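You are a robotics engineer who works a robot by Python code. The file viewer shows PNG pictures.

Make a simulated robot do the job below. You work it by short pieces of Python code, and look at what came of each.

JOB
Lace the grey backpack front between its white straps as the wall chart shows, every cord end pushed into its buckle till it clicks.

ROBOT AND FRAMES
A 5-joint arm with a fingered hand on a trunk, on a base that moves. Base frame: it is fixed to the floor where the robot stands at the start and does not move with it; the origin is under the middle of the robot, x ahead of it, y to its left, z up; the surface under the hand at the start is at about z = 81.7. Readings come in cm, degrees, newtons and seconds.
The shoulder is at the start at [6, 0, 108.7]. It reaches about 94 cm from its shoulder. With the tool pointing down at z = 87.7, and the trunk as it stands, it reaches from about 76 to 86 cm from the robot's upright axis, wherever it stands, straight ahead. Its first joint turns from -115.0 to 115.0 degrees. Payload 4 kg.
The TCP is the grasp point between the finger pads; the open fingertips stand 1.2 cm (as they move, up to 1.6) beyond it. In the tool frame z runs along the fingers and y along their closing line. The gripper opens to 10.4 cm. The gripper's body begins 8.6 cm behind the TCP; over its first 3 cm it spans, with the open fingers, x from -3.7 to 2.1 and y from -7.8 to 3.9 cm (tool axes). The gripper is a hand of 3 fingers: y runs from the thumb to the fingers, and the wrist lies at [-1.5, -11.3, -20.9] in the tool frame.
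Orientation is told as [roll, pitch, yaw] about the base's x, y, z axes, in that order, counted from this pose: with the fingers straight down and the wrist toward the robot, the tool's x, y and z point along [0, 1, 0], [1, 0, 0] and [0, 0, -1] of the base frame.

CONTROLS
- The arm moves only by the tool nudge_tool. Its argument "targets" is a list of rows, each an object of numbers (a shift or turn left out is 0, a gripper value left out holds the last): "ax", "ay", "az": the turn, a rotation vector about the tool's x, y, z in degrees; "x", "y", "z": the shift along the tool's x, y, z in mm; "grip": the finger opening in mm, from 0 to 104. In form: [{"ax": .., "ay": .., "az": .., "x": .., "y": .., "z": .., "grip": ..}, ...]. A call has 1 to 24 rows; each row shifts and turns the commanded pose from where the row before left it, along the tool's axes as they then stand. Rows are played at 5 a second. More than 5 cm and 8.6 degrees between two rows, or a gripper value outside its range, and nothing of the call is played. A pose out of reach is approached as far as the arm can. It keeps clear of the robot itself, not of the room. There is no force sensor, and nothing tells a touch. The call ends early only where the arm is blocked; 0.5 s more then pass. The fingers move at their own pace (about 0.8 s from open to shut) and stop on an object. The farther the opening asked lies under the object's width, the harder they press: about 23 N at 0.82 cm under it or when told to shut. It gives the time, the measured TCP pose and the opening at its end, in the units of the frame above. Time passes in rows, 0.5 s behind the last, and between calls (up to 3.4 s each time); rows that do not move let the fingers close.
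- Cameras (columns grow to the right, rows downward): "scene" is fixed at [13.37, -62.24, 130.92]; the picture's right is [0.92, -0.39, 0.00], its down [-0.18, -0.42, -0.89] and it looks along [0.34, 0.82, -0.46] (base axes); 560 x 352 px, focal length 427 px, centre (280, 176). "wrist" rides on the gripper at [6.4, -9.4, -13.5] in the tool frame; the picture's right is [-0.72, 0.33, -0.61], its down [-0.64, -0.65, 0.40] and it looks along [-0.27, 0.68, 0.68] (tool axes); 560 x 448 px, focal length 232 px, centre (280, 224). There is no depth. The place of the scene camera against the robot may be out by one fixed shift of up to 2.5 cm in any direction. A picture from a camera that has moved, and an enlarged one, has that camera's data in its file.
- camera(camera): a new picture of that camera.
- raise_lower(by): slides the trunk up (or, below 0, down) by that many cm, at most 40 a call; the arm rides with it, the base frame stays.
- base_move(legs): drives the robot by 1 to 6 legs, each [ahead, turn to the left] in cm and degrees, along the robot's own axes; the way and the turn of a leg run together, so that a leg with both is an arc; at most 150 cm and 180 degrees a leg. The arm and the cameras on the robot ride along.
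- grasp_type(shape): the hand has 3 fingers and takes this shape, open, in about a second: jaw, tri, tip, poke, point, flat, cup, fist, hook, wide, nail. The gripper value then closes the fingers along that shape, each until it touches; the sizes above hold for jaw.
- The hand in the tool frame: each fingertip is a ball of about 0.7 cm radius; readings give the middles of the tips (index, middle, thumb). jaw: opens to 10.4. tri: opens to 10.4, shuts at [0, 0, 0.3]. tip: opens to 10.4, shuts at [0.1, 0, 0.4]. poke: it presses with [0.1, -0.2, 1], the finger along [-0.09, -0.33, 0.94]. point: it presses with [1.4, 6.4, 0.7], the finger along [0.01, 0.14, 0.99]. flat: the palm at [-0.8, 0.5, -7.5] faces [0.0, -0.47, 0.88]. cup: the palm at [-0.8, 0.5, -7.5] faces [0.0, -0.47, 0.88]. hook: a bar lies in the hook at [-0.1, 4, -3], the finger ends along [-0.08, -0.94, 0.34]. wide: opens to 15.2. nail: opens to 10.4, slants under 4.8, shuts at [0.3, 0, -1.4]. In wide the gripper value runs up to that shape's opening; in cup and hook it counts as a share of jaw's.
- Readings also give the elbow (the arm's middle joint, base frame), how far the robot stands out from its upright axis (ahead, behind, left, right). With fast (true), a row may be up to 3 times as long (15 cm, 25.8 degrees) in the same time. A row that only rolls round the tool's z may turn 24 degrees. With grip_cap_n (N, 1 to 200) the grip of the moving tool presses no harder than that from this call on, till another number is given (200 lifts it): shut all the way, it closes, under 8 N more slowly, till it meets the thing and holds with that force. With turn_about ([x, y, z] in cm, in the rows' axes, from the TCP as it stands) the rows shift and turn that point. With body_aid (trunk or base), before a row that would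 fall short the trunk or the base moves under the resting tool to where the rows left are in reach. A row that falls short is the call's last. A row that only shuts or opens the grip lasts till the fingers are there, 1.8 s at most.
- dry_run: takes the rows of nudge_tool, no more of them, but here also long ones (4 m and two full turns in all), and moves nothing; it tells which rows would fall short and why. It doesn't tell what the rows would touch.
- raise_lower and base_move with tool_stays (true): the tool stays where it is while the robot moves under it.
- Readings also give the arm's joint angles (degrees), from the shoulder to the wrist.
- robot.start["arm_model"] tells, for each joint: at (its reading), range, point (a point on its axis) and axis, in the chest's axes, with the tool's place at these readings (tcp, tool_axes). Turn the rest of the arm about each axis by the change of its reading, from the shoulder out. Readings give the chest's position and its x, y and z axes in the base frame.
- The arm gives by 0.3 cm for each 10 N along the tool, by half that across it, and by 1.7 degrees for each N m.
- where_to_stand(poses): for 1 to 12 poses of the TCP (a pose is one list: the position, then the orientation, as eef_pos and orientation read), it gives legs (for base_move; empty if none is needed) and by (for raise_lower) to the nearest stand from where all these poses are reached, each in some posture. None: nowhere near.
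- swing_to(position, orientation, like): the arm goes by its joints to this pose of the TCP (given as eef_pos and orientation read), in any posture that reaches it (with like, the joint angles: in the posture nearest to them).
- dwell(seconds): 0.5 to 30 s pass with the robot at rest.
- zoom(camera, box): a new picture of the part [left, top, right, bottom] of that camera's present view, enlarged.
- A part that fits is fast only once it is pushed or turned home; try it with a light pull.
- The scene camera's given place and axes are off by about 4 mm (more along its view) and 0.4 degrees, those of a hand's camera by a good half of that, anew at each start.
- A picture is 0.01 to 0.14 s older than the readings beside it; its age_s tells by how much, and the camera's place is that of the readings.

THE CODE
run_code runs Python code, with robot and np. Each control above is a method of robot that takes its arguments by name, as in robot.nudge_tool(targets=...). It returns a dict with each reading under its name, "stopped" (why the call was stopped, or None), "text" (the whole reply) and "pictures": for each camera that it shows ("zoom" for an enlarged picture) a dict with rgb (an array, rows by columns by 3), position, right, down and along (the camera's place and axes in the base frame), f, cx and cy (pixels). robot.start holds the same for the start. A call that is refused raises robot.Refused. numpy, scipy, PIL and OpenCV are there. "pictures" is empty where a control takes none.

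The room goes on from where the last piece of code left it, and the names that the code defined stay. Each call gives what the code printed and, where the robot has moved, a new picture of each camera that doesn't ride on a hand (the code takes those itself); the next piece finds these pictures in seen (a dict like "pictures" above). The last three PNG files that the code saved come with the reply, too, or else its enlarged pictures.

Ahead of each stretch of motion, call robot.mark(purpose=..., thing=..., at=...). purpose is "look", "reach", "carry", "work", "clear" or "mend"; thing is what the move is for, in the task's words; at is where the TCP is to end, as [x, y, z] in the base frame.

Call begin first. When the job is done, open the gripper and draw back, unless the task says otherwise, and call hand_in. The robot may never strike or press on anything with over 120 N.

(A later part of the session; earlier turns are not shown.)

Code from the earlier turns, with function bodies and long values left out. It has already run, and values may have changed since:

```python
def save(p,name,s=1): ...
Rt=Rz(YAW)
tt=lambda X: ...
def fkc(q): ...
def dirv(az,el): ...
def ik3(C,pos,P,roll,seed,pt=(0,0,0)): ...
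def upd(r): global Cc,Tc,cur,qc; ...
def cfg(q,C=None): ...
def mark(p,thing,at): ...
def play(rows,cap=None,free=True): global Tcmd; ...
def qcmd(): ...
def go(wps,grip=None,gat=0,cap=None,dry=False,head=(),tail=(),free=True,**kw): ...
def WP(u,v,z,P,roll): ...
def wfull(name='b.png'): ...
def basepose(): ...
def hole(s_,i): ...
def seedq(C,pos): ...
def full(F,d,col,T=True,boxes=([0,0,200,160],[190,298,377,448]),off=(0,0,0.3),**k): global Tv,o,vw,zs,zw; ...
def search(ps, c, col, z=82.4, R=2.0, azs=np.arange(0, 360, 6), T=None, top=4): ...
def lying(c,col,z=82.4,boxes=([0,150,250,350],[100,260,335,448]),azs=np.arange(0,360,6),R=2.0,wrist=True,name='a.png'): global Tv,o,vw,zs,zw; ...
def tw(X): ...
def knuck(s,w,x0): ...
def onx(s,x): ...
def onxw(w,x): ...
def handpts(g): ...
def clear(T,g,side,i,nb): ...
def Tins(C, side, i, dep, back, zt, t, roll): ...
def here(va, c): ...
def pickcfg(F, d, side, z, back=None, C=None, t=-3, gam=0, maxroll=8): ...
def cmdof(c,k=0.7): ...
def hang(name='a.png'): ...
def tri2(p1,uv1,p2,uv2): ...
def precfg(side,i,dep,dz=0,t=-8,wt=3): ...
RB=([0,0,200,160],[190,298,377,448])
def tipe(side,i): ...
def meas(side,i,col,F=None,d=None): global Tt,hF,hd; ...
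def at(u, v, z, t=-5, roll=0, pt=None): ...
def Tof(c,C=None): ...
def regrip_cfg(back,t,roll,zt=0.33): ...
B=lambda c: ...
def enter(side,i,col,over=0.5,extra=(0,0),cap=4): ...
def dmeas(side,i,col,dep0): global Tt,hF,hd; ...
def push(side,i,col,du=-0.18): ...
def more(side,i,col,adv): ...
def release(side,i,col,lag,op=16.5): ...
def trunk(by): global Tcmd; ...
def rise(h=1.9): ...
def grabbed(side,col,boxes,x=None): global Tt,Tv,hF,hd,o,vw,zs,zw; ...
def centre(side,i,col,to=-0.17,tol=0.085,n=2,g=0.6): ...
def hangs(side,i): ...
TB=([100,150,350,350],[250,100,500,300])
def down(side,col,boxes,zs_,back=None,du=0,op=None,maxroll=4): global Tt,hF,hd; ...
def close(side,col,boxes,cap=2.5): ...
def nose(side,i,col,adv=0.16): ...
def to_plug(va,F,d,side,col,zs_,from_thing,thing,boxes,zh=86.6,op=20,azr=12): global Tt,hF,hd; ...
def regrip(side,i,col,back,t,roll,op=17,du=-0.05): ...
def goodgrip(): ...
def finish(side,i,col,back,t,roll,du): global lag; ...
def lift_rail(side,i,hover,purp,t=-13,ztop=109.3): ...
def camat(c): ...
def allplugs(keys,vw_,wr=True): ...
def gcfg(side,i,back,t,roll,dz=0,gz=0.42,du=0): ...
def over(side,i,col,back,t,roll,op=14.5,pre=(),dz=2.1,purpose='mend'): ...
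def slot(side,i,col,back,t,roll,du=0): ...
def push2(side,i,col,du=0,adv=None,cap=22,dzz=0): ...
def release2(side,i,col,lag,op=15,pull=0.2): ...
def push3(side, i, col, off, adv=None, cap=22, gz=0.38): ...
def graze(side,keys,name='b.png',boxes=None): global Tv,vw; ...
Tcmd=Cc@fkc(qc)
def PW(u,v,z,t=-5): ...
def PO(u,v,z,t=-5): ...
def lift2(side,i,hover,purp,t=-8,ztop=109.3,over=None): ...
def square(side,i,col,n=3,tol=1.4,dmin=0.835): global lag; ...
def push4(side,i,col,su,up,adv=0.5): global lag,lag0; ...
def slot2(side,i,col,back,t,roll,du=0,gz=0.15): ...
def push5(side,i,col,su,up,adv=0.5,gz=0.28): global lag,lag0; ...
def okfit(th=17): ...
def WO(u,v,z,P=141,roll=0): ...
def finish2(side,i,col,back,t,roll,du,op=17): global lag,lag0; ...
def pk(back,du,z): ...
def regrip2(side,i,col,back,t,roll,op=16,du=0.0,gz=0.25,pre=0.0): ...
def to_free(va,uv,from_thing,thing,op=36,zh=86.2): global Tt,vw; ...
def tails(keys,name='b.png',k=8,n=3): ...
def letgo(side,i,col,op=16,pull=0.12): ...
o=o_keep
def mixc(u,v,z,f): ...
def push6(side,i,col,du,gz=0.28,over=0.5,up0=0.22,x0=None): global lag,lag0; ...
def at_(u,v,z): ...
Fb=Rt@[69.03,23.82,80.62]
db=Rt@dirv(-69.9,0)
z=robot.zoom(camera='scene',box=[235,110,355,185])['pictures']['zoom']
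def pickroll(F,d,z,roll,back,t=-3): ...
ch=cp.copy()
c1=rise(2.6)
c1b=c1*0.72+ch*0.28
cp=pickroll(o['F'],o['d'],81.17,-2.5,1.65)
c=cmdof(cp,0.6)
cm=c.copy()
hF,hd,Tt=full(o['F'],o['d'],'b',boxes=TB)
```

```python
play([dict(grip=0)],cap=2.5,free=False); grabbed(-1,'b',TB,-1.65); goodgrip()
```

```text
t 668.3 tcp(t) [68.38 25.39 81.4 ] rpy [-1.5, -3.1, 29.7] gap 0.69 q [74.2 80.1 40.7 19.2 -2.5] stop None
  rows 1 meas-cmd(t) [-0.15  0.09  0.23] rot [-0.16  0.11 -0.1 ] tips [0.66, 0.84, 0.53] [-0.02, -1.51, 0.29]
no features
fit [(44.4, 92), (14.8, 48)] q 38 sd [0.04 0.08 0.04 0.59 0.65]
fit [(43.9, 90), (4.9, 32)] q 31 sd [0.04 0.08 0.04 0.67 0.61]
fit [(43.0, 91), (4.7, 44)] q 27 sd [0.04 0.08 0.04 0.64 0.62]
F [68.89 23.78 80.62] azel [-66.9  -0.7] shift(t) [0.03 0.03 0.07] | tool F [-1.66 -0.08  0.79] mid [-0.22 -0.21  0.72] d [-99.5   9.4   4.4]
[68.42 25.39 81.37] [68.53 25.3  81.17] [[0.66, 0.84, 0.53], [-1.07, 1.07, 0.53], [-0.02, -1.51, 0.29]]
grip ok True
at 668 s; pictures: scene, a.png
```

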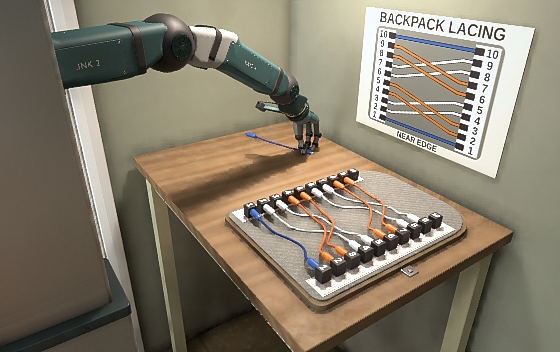

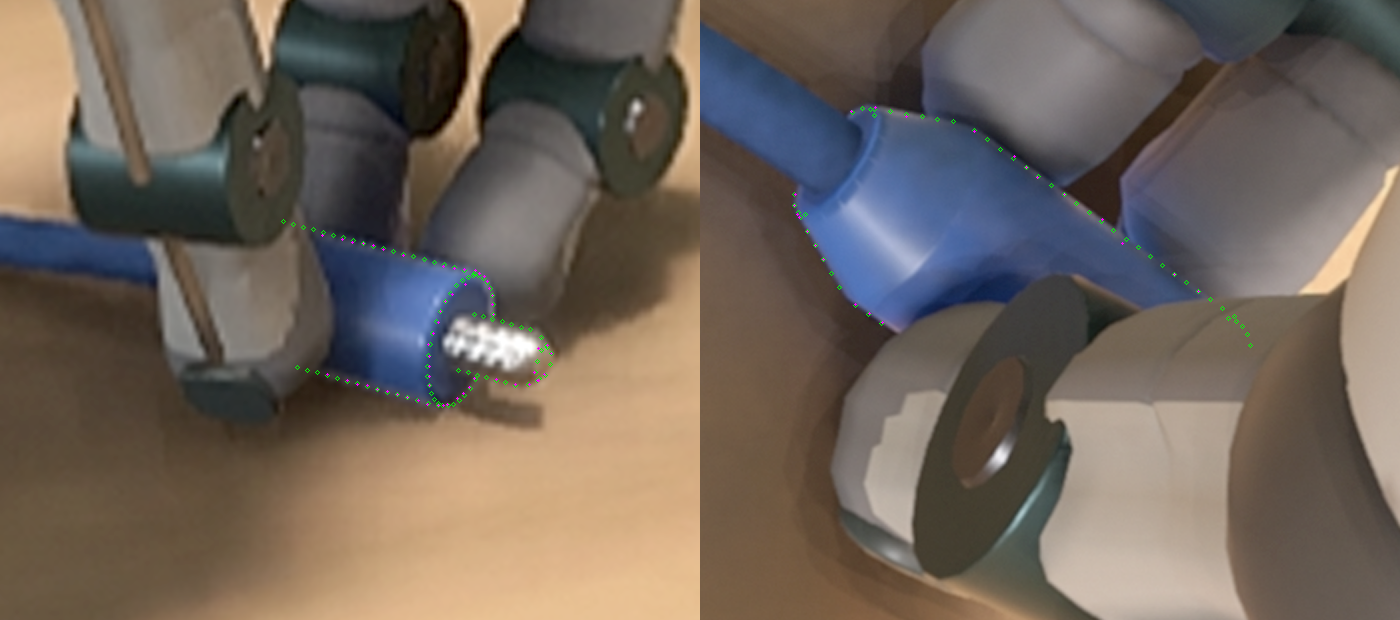

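```python
lift2(-1,10,(68.6,-2.8),'blue cord end to right buckle 10',t=-3,ztop=107.6,over=(66.5,33.0))
```

```text
-14.25434246335837 0.0007162129183102769
t 672.4 tcp(t) [ 68.38   7.86 107.42] rpy [0.0, -3.0, 14.5] gap 0.67 q [87.1 49.2 56.5 34.3  0. ] stop None
  rows 18 meas-cmd(t) [-0.2  -0.05 -0.21] rot [ 0.01 -0.02  0.23] tips [0.66, 0.84, 0.53] [-0.02, -1.38, 0.31]
gap 0.67
base [ -7.03 -14.73  89.97] asked -14.6 0.1 meas-cmd [-0.   -0.26 -0.37]
t 674.2 tcp(t) [ 68.52  -3.59 107.33] rpy [0.0, -3.0, 14.6] gap 0.67 q [87.1 49.2 56.5 34.3  0. ] stop None
at 675 s; pictures: scene
```

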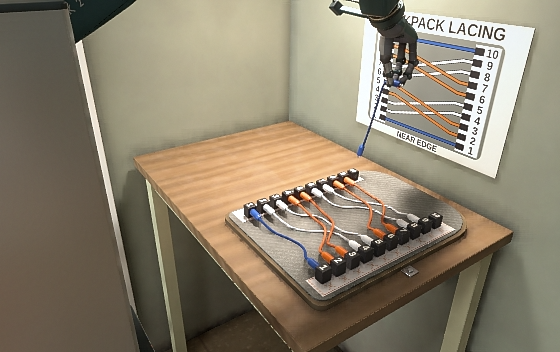

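```python
p1,p2=hang('b.png')
F=Tc[:3,:3]@hF+Tc[:3,3]; d=Tc[:3,:3]@hd
hF0,hd0=hF.copy(),hd.copy()
hF,hd,Tt=full(F,d,'b',boxes=RB); print(cur['fingertips'])
```

```text
located by 4 dv [ 0.   -0.04  0.05  0.    0.08 -0.04] sd [0.03 0.04 0.01] rms 0.37
fit [(45.8, 92), (24.5, 44)] q 50 sd [0.03 0.04 0.01 0.39 0.41]
F [ 68.47  -4.95 106.73] azel [-82.6  -0.4] shift(t) [0.01 0.   0.01] | tool F [-1.67 -0.1   0.75] mid [-0.23 -0.21  0.73] d [-99.7   7.8   1.1]
[[0.66, 0.84, 0.53], [-1.12, 1.04, 0.45], [-0.02, -1.38, 0.31]]
at 677 s; pictures: b.png, a.png
```

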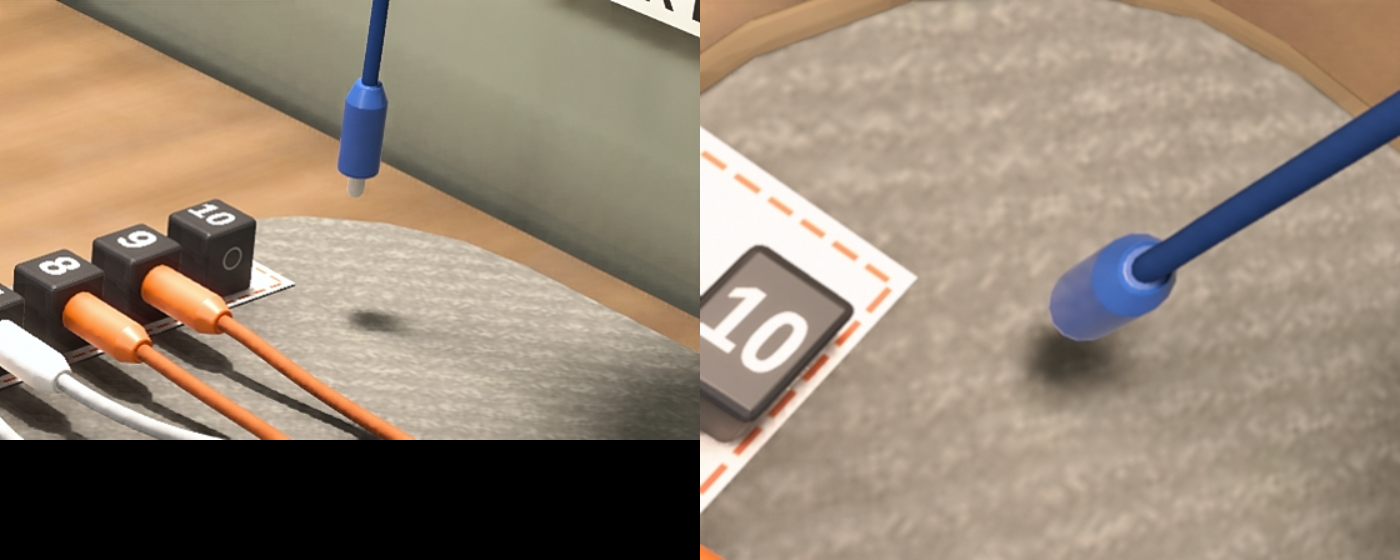

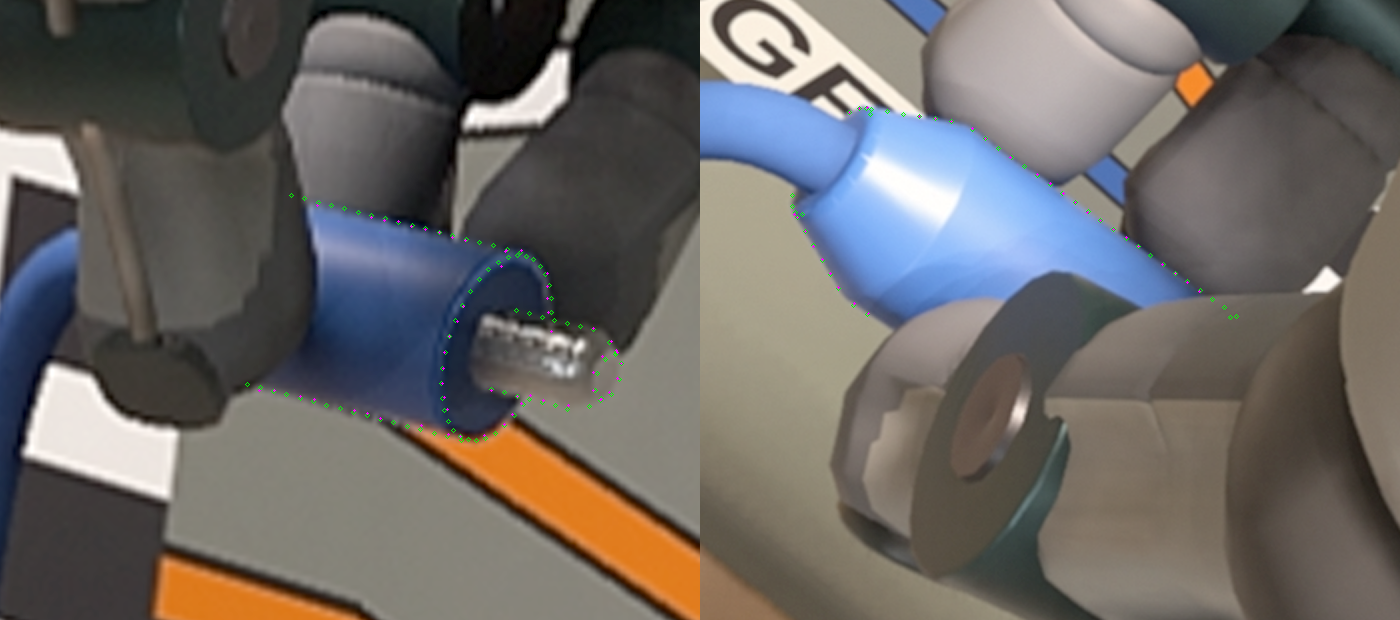

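```python
W=[WP(*w,140,0) for w in [(68.7,-3.2,103.8),(68.7,-5.2,103.0),(68.7,-7.5,101.5),(68.8,-10.3,99.2),(69.2,-14.2,95.4),(71,-17.6,90.3),(69.6,-17.5,87.5)]]
c5=precfg(-1,10,-0.5,2.0,-3); c6=precfg(-1,10,-0.5,0,-3); print(precfg.m,tt(c6[:3]),c6[3:])
c5[:3]+=Rt@[0.5,0,0]
go(W+[c5,c6],step=1.9,free=False)
meas(-1,10,'b')
```

```text
1.7195238668994663 [ 65.78 -16.74  84.01] [139.96  -2.8 ]
t 681.1 tcp(t) [ 65.81 -16.52  83.62] rpy [-1.8, -2.8, 6.9] gap 0.7 q [97.2 65.  67.7  7.4 -2.8] stop None
  rows 19 meas-cmd(t) [ 0.03  0.22 -0.39] rot [ 0.18 -0.04 -0.14] tips [0.66, 0.84, 0.53] [-0.02, -1.38, 0.31]
located by 2 dv [-0.    0.05 -0.11  0.01 -0.02 -0.01] sd [0.04 0.02 0.04] rms 0.54
fit [(25.9, 62), (20.5, 42)] q 31 sd [0.03 0.03 0.03 0.48 0.61]
F [ 65.58 -18.13  83.02] azel [-89.4  -0.8] shift(t) [0.02 0.   0.02] | tool F [-1.62 -0.11  0.77] mid [-0.17 -0.25  0.7 ] d [-99.4   9.7   5. ]
pin tip: du 0.04 dz -0.32 depth -0.79  angle 1.0
  true-cmd [ 0.03  0.23 -0.26] [[0.66, 0.84, 0.53], [-1.12, 1.04, 0.45], [-0.02, -1.38, 0.31]]
at 683 s; pictures: scene, a.png
```

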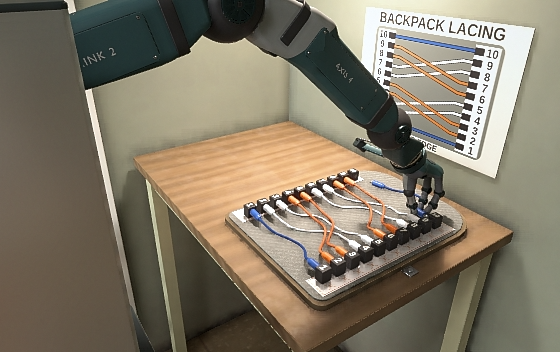

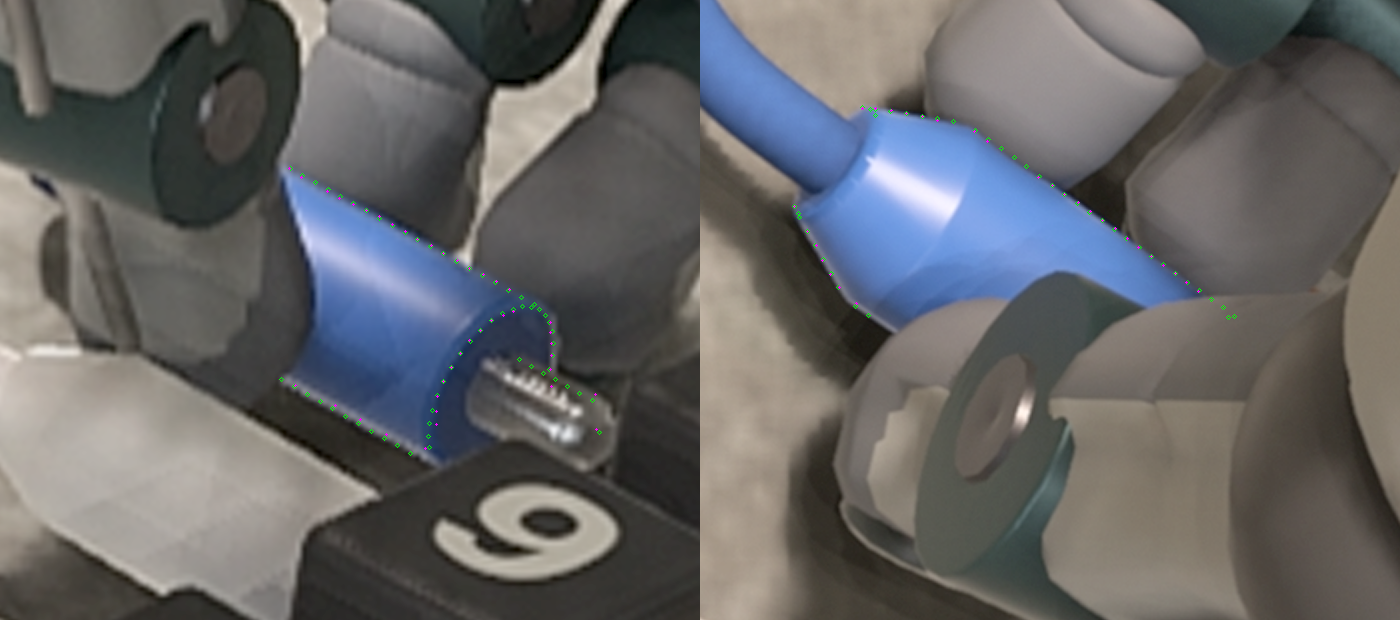

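```python
p=wfull()
```

```text
at 683 s; pictures: b.png
```

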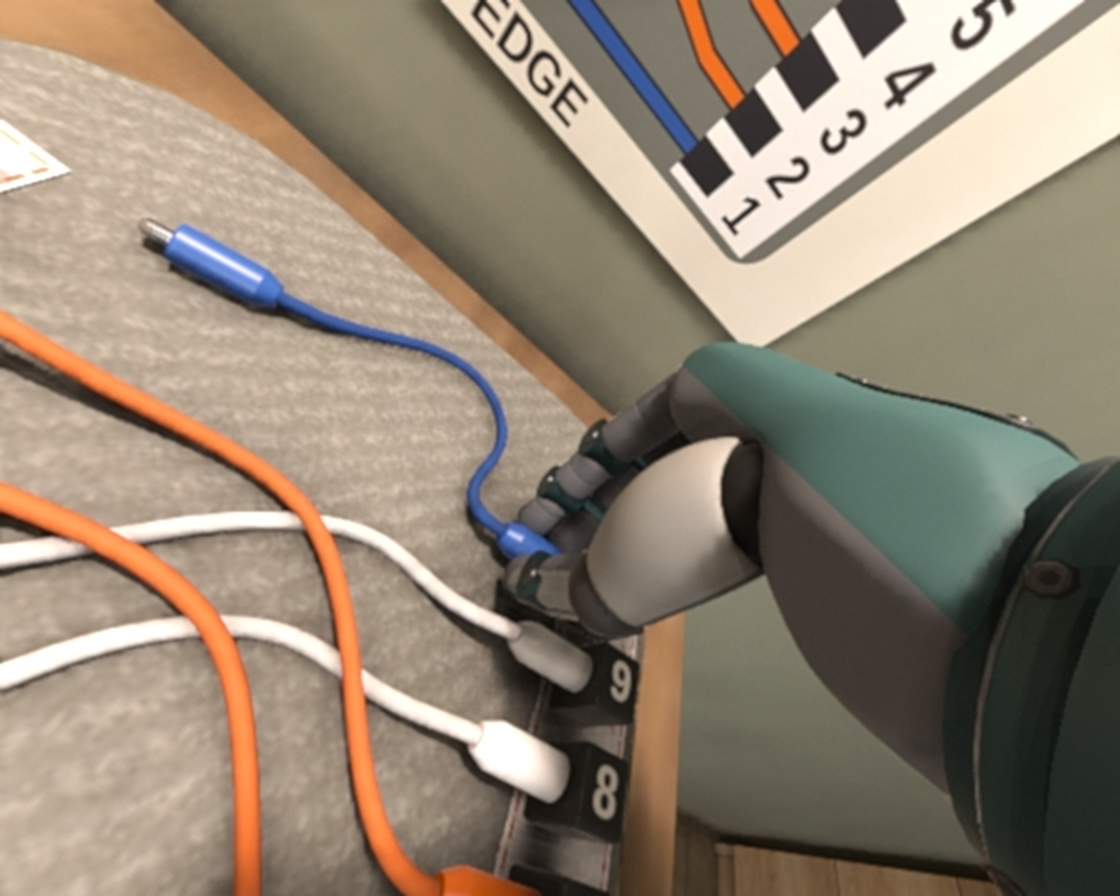

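```python
H,dH=hole(-1,10); mark('work','blue cord end into right buckle 10',H-2.0*dH+[0,0,0.5])
print(centre(-1,10,'b',to=-0.14,tol=0.06,g=0.8,n=3))
```

```text
t 684.3 tcp(t) [ 65.77 -17.37  84.11] rpy [-1.9, -2.8, 6.3] gap 0.67 q [97.8 64.6 67.7  7.9 -2.9] stop None
  rows 3 meas-cmd(t) [ 0.01  0.   -0.13] rot [ 0.18 -0.1  -0.08] tips [0.59, 0.53, 0.52] [0.02, -1.02, 0.16]
located by 2 dv [-0.03 -0.04 -0.05  0.03 -0.01 -0.03] sd [0.03 0.02 0.04] rms 0.37
fit [(8.4, 51), (1.5, 30)] q -2 sd [0.05 0.08 0.04 2.6  1.84]
F [ 65.95 -18.25  83.11] azel [-82.1  -2.1] shift(t) [ 0.   -0.02  0.01] | tool F [-0.93  0.26  1.14] mid [ 0.48 -0.08  1.02] d [-97.   23.    7.9]
pin tip: du 0.52 dz -0.25 depth -0.68  angle 8.1
  true-cmd [-0.03  0.12 -0.04] [[0.59, 0.53, 0.52], [-1.14, 0.99, 0.32], [0.02, -1.02, 0.16]]
POOR FIT
False
at 685 s; pictures: scene, a.png
```

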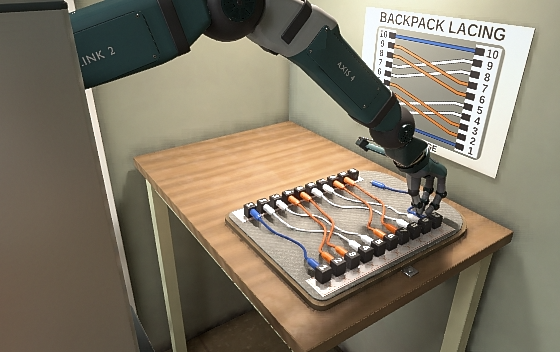

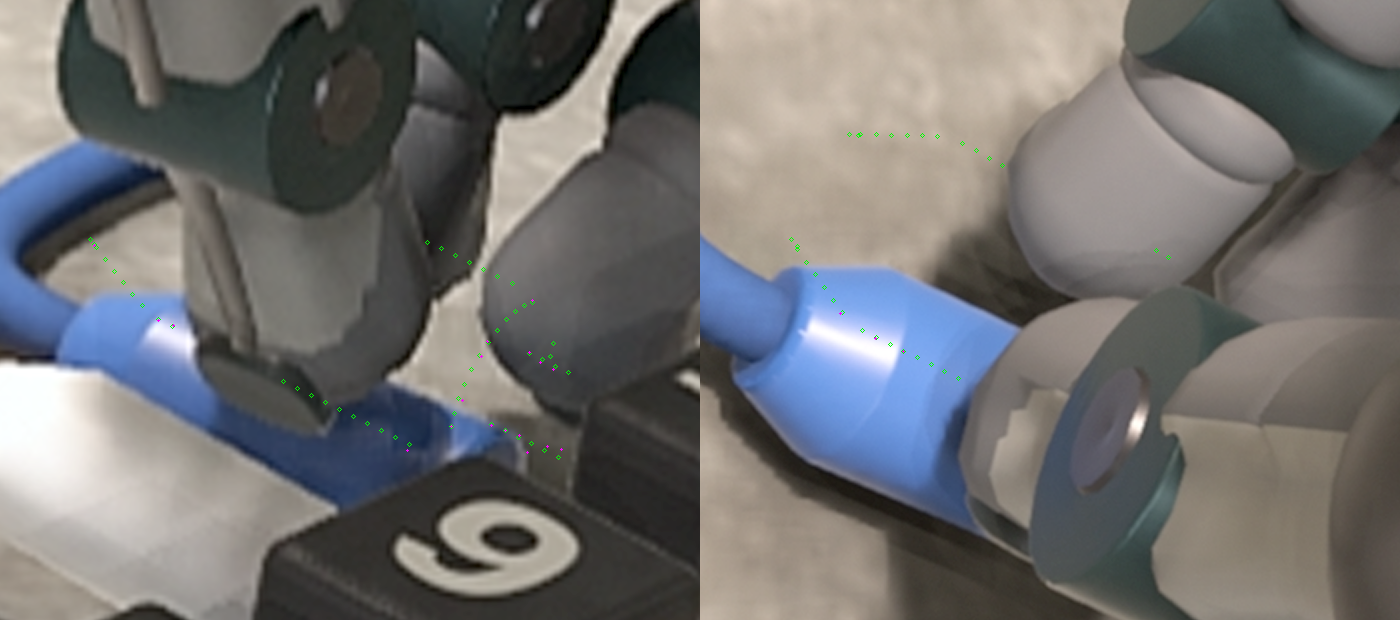

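```python
hF,hd,Tt=lying(Rt@[65.3,-17.2,82.39],'b',z=82.39,boxes=RB,azs=np.arange(-100,-65,4),R=1.2); print(tt(Tt[:3,3]),tt(Tcmd[:3,3]),cur['fingertips']); p=wfull()
```

```text
located by 2 dv [-0.03 -0.04 -0.05  0.03 -0.01 -0.03] sd [0.03 0.02 0.04] rms 0.37
fit [(11.9, 39), (26.4, 53)]
F [ 65.4  -18.57  82.4 ] azel [-81.6   0.3] shift(t) [ 0.01 -0.01 -0.  ] | tool F [-1.29 -0.3   1.82] mid [ 0.12 -0.65  1.77] d [-97.   24.2   3.6]
[ 65.74 -17.25  84.2 ] [ 65.76 -17.38  84.24] [[0.59, 0.53, 0.52], [-1.14, 0.99, 0.32], [0.02, -1.02, 0.16]]
at 685 s; pictures: a.png, b.png
```

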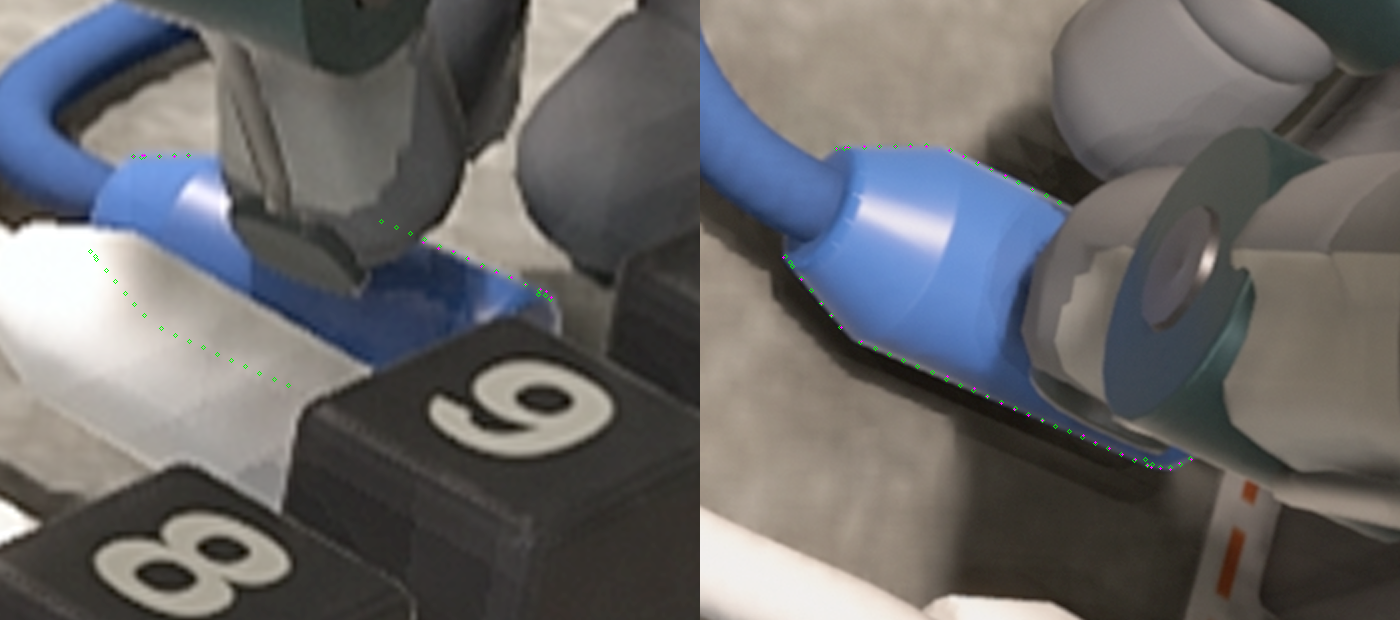

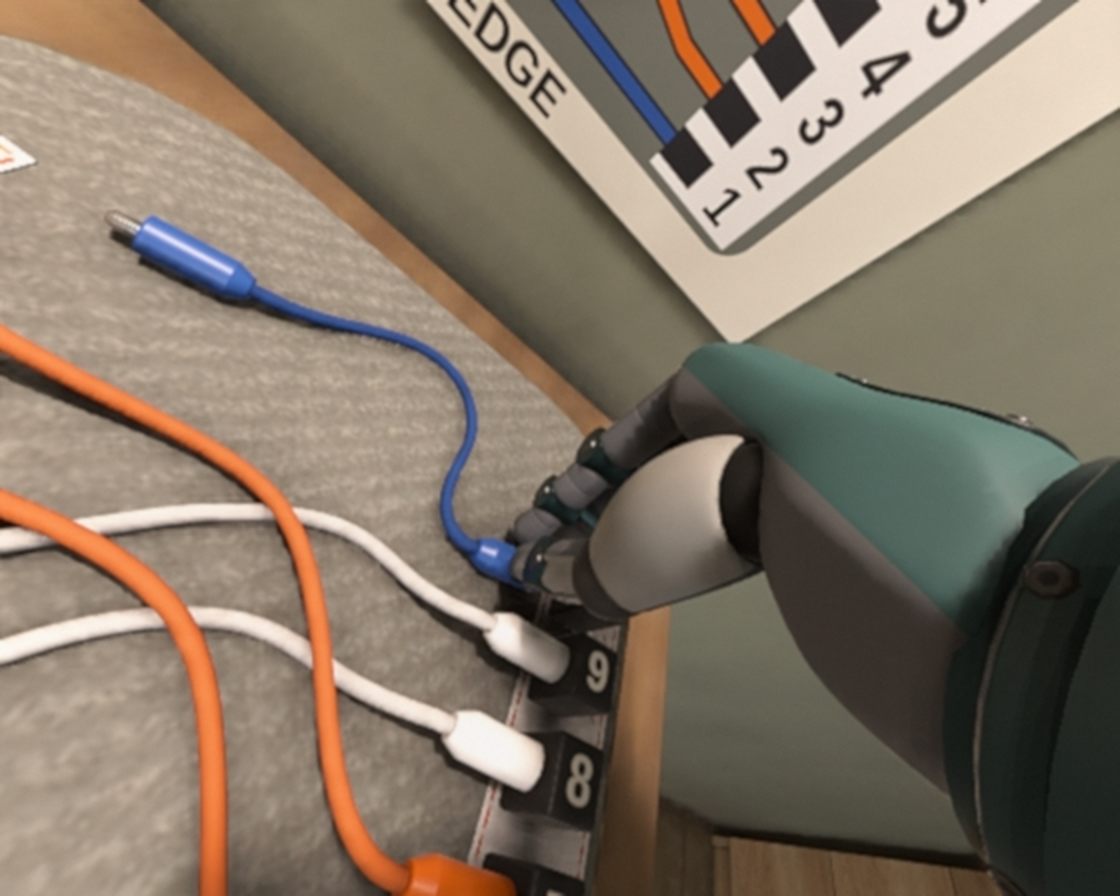

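```python
mark('mend','blue cord end for right buckle 10',Rt@[67.0,-17.0,83.1])
c0=cfg(qcmd())
go([at_(65.7,-16.6,84.8),at_(65.4,-15.7,84.6)],step=0.9,free=False,grip=20,gat=0)
go([at_(65.38,-15.7,83.4)],step=0.7,free=False)
hF,hd,Tt=lying(Rt@[65.2,-17.2,82.39],'b',z=82.39,boxes=RB,azs=np.arange(-100,-65,4),R=0.8); print(tt(Tt[:3,3]),tt(Tcmd[:3,3]),cur['fingertips'])
```

```text
t 686.1 tcp(t) [ 65.21 -15.62  84.51] rpy [-1.7, -2.9, 7.2] gap 2.04 q [96.6 63.1 70.2  6.8 -2.6] stop None
  rows 4 meas-cmd(t) [-0.19  0.08 -0.09] rot [0.09 0.08 0.29] tips [0.55, 1.61, 0.44] [0.02, -1.82, 0.33]
t 687.0 tcp(t) [ 65.23 -15.57  83.21] rpy [-1.6, -2.7, 7.4] gap 2.05 q [96.5 64.5 69.6  6.  -2.5] stop None
  rows 3 meas-cmd(t) [-0.15  0.14 -0.19] rot [0.28 0.19 0.09] tips [0.55, 1.61, 0.44] [0.02, -1.82, 0.33]
located by 2 dv [ 0.08  0.02 -0.05  0.02 -0.02 -0.03] sd [0.04 0.02 0.04] rms 0.52
fit [(20.5, 50), (14.3, 36)]
F [ 65.36 -18.59  82.41] azel [-82.2   0.2] shift(t) [0.01 0.01 0.01] | tool F [-3.03  0.3   0.99] mid [-1.62 -0.01  0.94] d [-97.6  21.5   3.5]
[ 65.26 -15.52  83.3 ] [ 65.38 -15.7   83.4 ] [[0.55, 1.61, 0.44], [-1.11, 1.68, 0.4], [0.02, -1.82, 0.33]]
at 687 s; pictures: scene, a.png
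```

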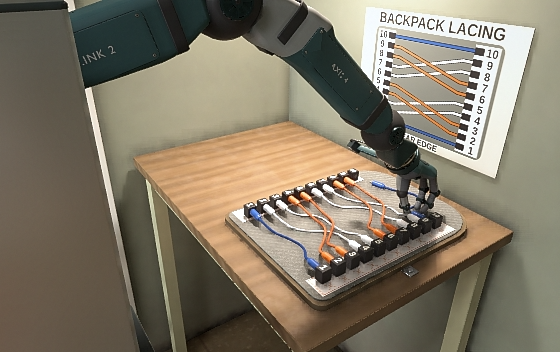

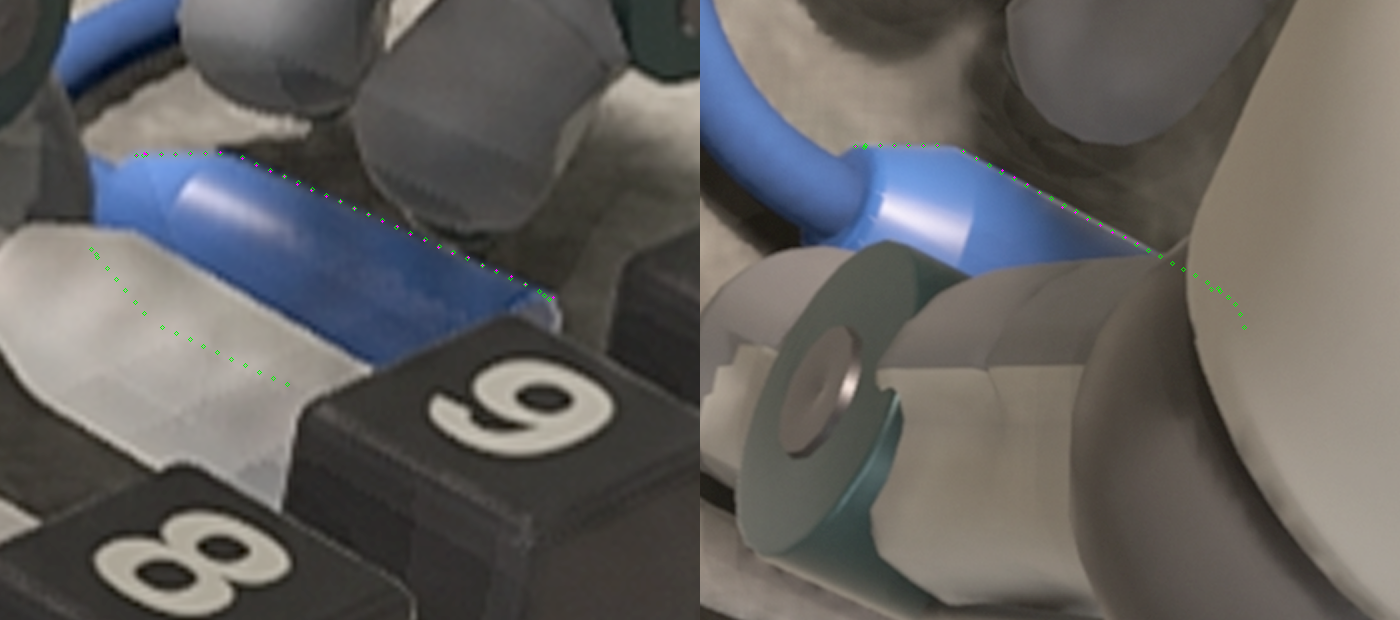

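```python
go([at_(66.05,-16.15,83.27),at_(66.75,-16.9,83.27),at_(67.2,-17.1,83.27)],step=0.4,free=False)
hF,hd,Tt=lying(Rt@[66.5,-17.2,82.39],'b',z=82.39,boxes=RB,azs=np.arange(-112,-70,4),R=0.9); print(tt(Tt[:3,3]),tt(Tcmd[:3,3]),cur['fingertips'])
```

```text
t 689.0 tcp(t) [ 67.2  -17.01  83.28] rpy [-1.7, -2.9, 6.6] gap 2.05 q [97.5 68.  62.3  9.9 -2.8] stop None
  rows 8 meas-cmd(t) [-0.    0.09  0.01] rot [ 0.08  0.1  -0.01] tips [0.55, 1.61, 0.44] [0.02, -1.82, 0.33]
located by 1 dv [ 0.05 -0.03  0.06 -0.01  0.01  0.02] sd [0.05 0.03 0.06] rms 0.36
fit [(13.2, 42), (10.7, 57)]
F [ 66.39 -18.05  82.37] azel [-110.7    0.6] shift(t) [ 0.01 -0.    0.03] | tool F [-1.05 -0.71  0.83] mid [ 0.35 -0.32  0.82] d [-96.4 -26.4   0.9]
[ 67.15 -17.04  83.2 ] [ 67.2  -17.1   83.27] [[0.55, 1.61, 0.44], [-1.11, 1.68, 0.4], [0.02, -1.82, 0.33]]
at 689 s; pictures: scene, a.png
```

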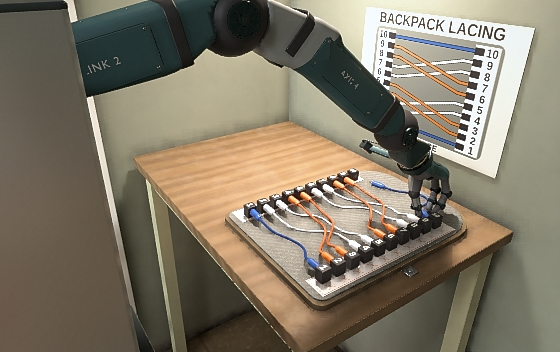

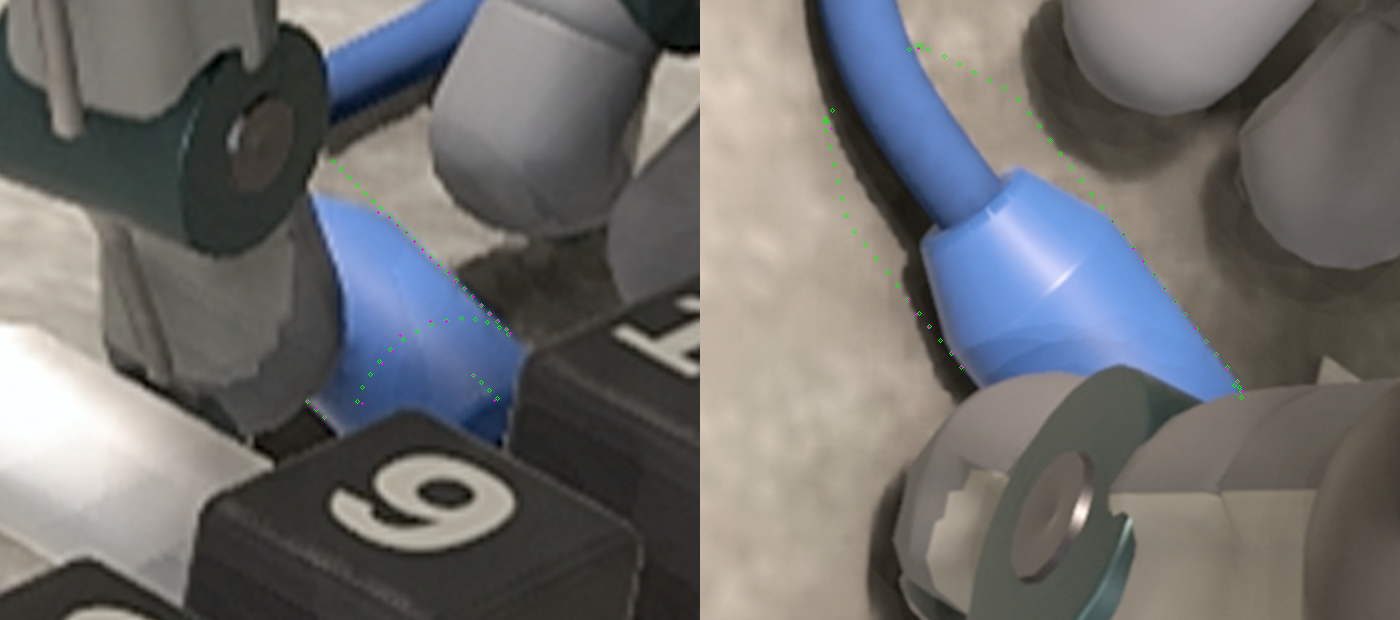

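```python
hF,hd,Tt=full(o['F']+0.95*o['d'],o['d'],'b',boxes=RB,prior=lambda F,d,s:[d[2]/0.03,(F[2]-82.39)/0.05]); print(tt(o['F']+0.88*o['d'])); p=wfull()
```

```text
located by 1 dv [ 0.05 -0.03  0.06 -0.01  0.01  0.02] sd [0.05 0.03 0.06] rms 0.36
fit [(16.9, 25), (21.0, 36)] q 29 sd [0.04 0.04 0.03 0.55 0.49]
F [ 66.01 -18.9   82.4 ] azel [-110.7   -0.4] shift(t) [0.01 0.03 0.03] | tool F [-1.97 -1.    0.81] mid [-0.57 -0.61  0.78] d [-96.4 -26.6   2.6]
[ 65.7  -19.72  82.4 ]
at 689 s; pictures: a.png, b.png
```

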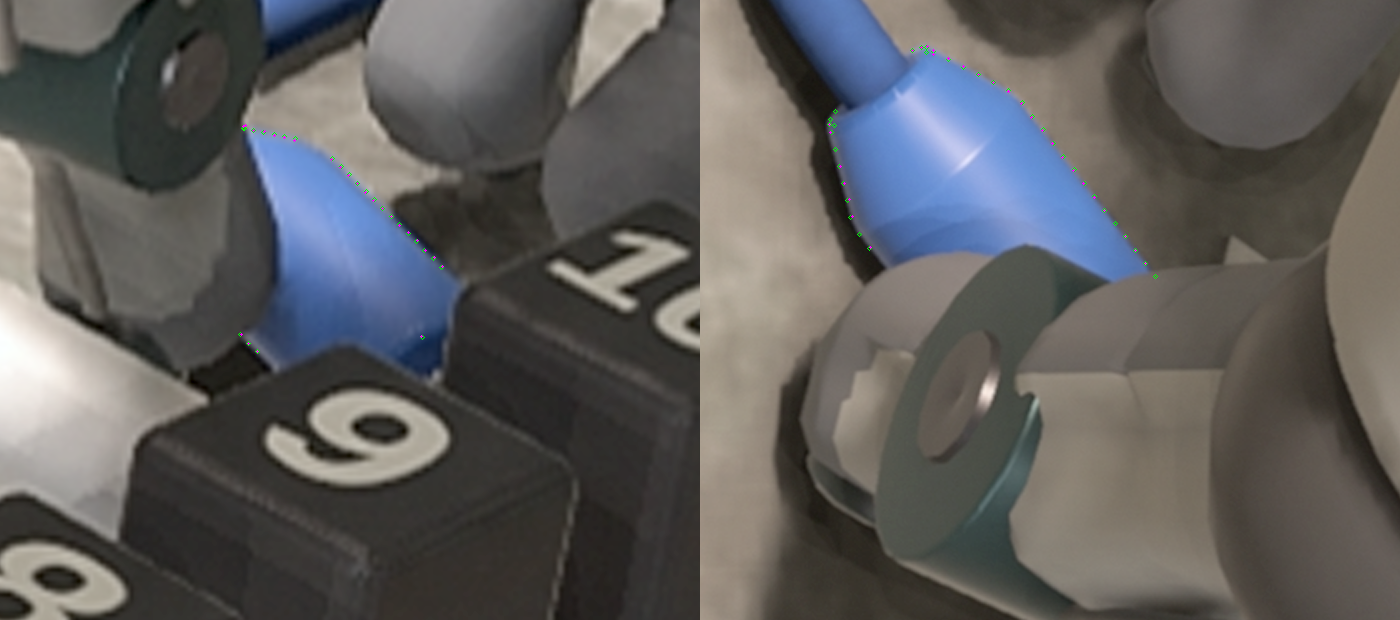

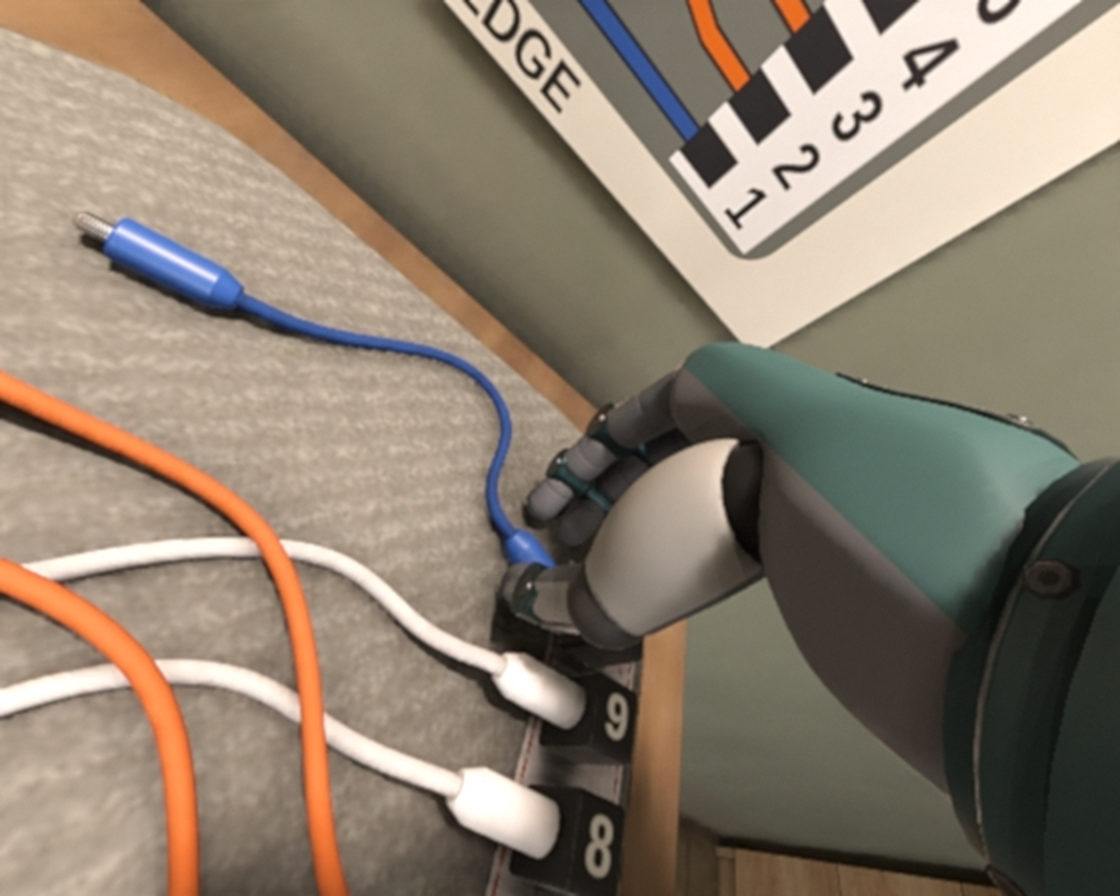

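```python
go([at_(66.3,-17.3,83.17)],step=0.4,free=False,grip=17,gat=0)
go([at_(66.25,-17.3,82.98)],step=0.4,ease=False,free=False,tail=[dict(grip=0)],cap=2.5)
grabbed(-1,'b',RB,-1.65); goodgrip()
```

```text
t 690.2 tcp(t) [ 66.22 -17.27  82.96] rpy [-1.8, -2.9, 6.6] gap 1.78 q [97.7 66.8 65.2  8.1 -3. ] stop None
  rows 4 meas-cmd(t) [-0.08  0.03 -0.21] rot [ 0.07  0.01 -0.26] tips [0.58, 1.55, 0.43] [0.05, -1.6, 0.32]
t 691.5 tcp(t) [ 66.26 -17.12  82.97] rpy [-1.8, -2.9, 6.6] gap 1.04 q [97.6 66.7 65.4  8.1 -2.9] stop None
  rows 2 meas-cmd(t) [ 0.01  0.18 -0.01] rot [ 0.07  0.01 -0.26] tips [0.61, 1.21, 0.29] [0.05, -1.46, 0.32]
located by 2 dv [ 0.06  0.09 -0.14  0.01 -0.03 -0.01] sd [0.04 0.02 0.04] rms 0.88
fit [(13.7, 22), (18.4, 37)] q 23 sd [0.15 0.04 0.15 3.48 3.67]
fit [(13.7, 22), (19.7, 37)] q 25 sd [0.11 0.04 0.11 2.44 2.61]
fit [(13.3, 21), (19.7, 34)] q 25 sd [0.15 0.04 0.15 3.48 3.58]
F [ 65.76 -18.95  82.  ] azel [-102.2  -10.3] shift(t) [0.02 0.   0.02] | tool F [-1.83 -0.37  1.07] mid [-0.42 -0.18  0.78] d [-97.1 -12.7  20.4]
[ 66.25 -17.12  83.03] [ 66.25 -17.3   82.98] [[0.61, 1.21, 0.29], [-1.14, 0.8, 0.39], [0.05, -1.46, 0.32]]
grip ok False
at 691 s; pictures: scene, a.png
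```

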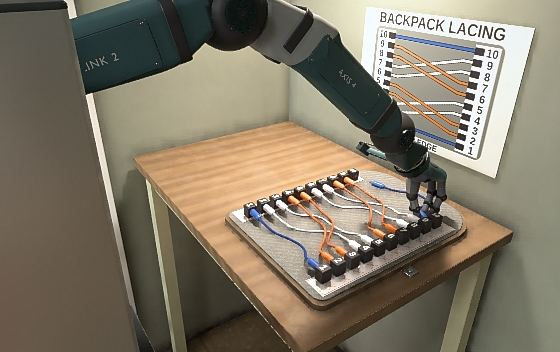

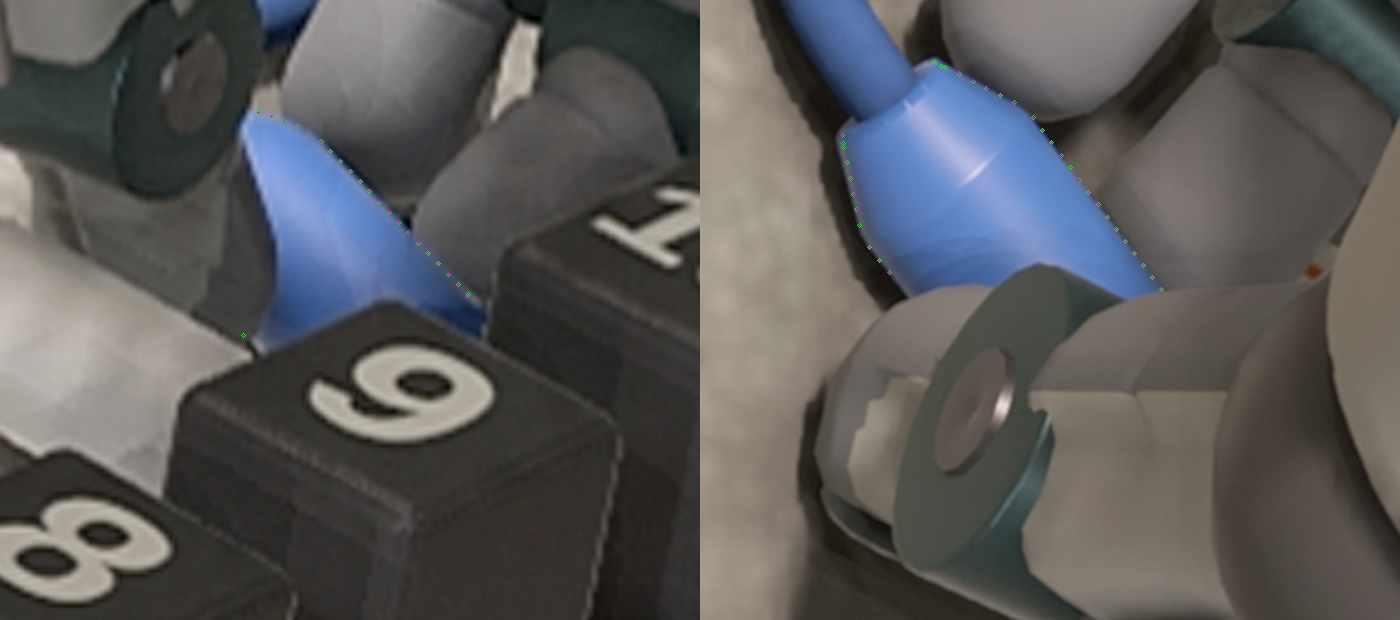

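```python
hF,hd,Tt=full(Rt@[65.5,-18.9,82.39],Rt@dirv(-110,0),'b',boxes=RB,prior=lambda F,d,s:[d[2]/0.02,(F[2]-82.39)/0.03]); print(tt(o['F']+0.88*o['d'])); p=wfull()
```

```text
located by 2 dv [ 0.06  0.09 -0.14  0.01 -0.03 -0.01] sd [0.04 0.02 0.04] rms 0.87
fit [(15.1, 24), (21.0, 36)] q 27 sd [0.03 0.03 0.03 0.78 0.77]
F [ 65.39 -18.89  82.4 ] azel [-111.6   -0.4] shift(t) [0.03 0.   0.03] | tool F [-1.82 -0.72  0.66] mid [-0.43 -0.32  0.63] d [-95.9 -28.1   2.6]
[ 65.07 -19.71  82.39]
at 691 s; pictures: a.png, b.png
```

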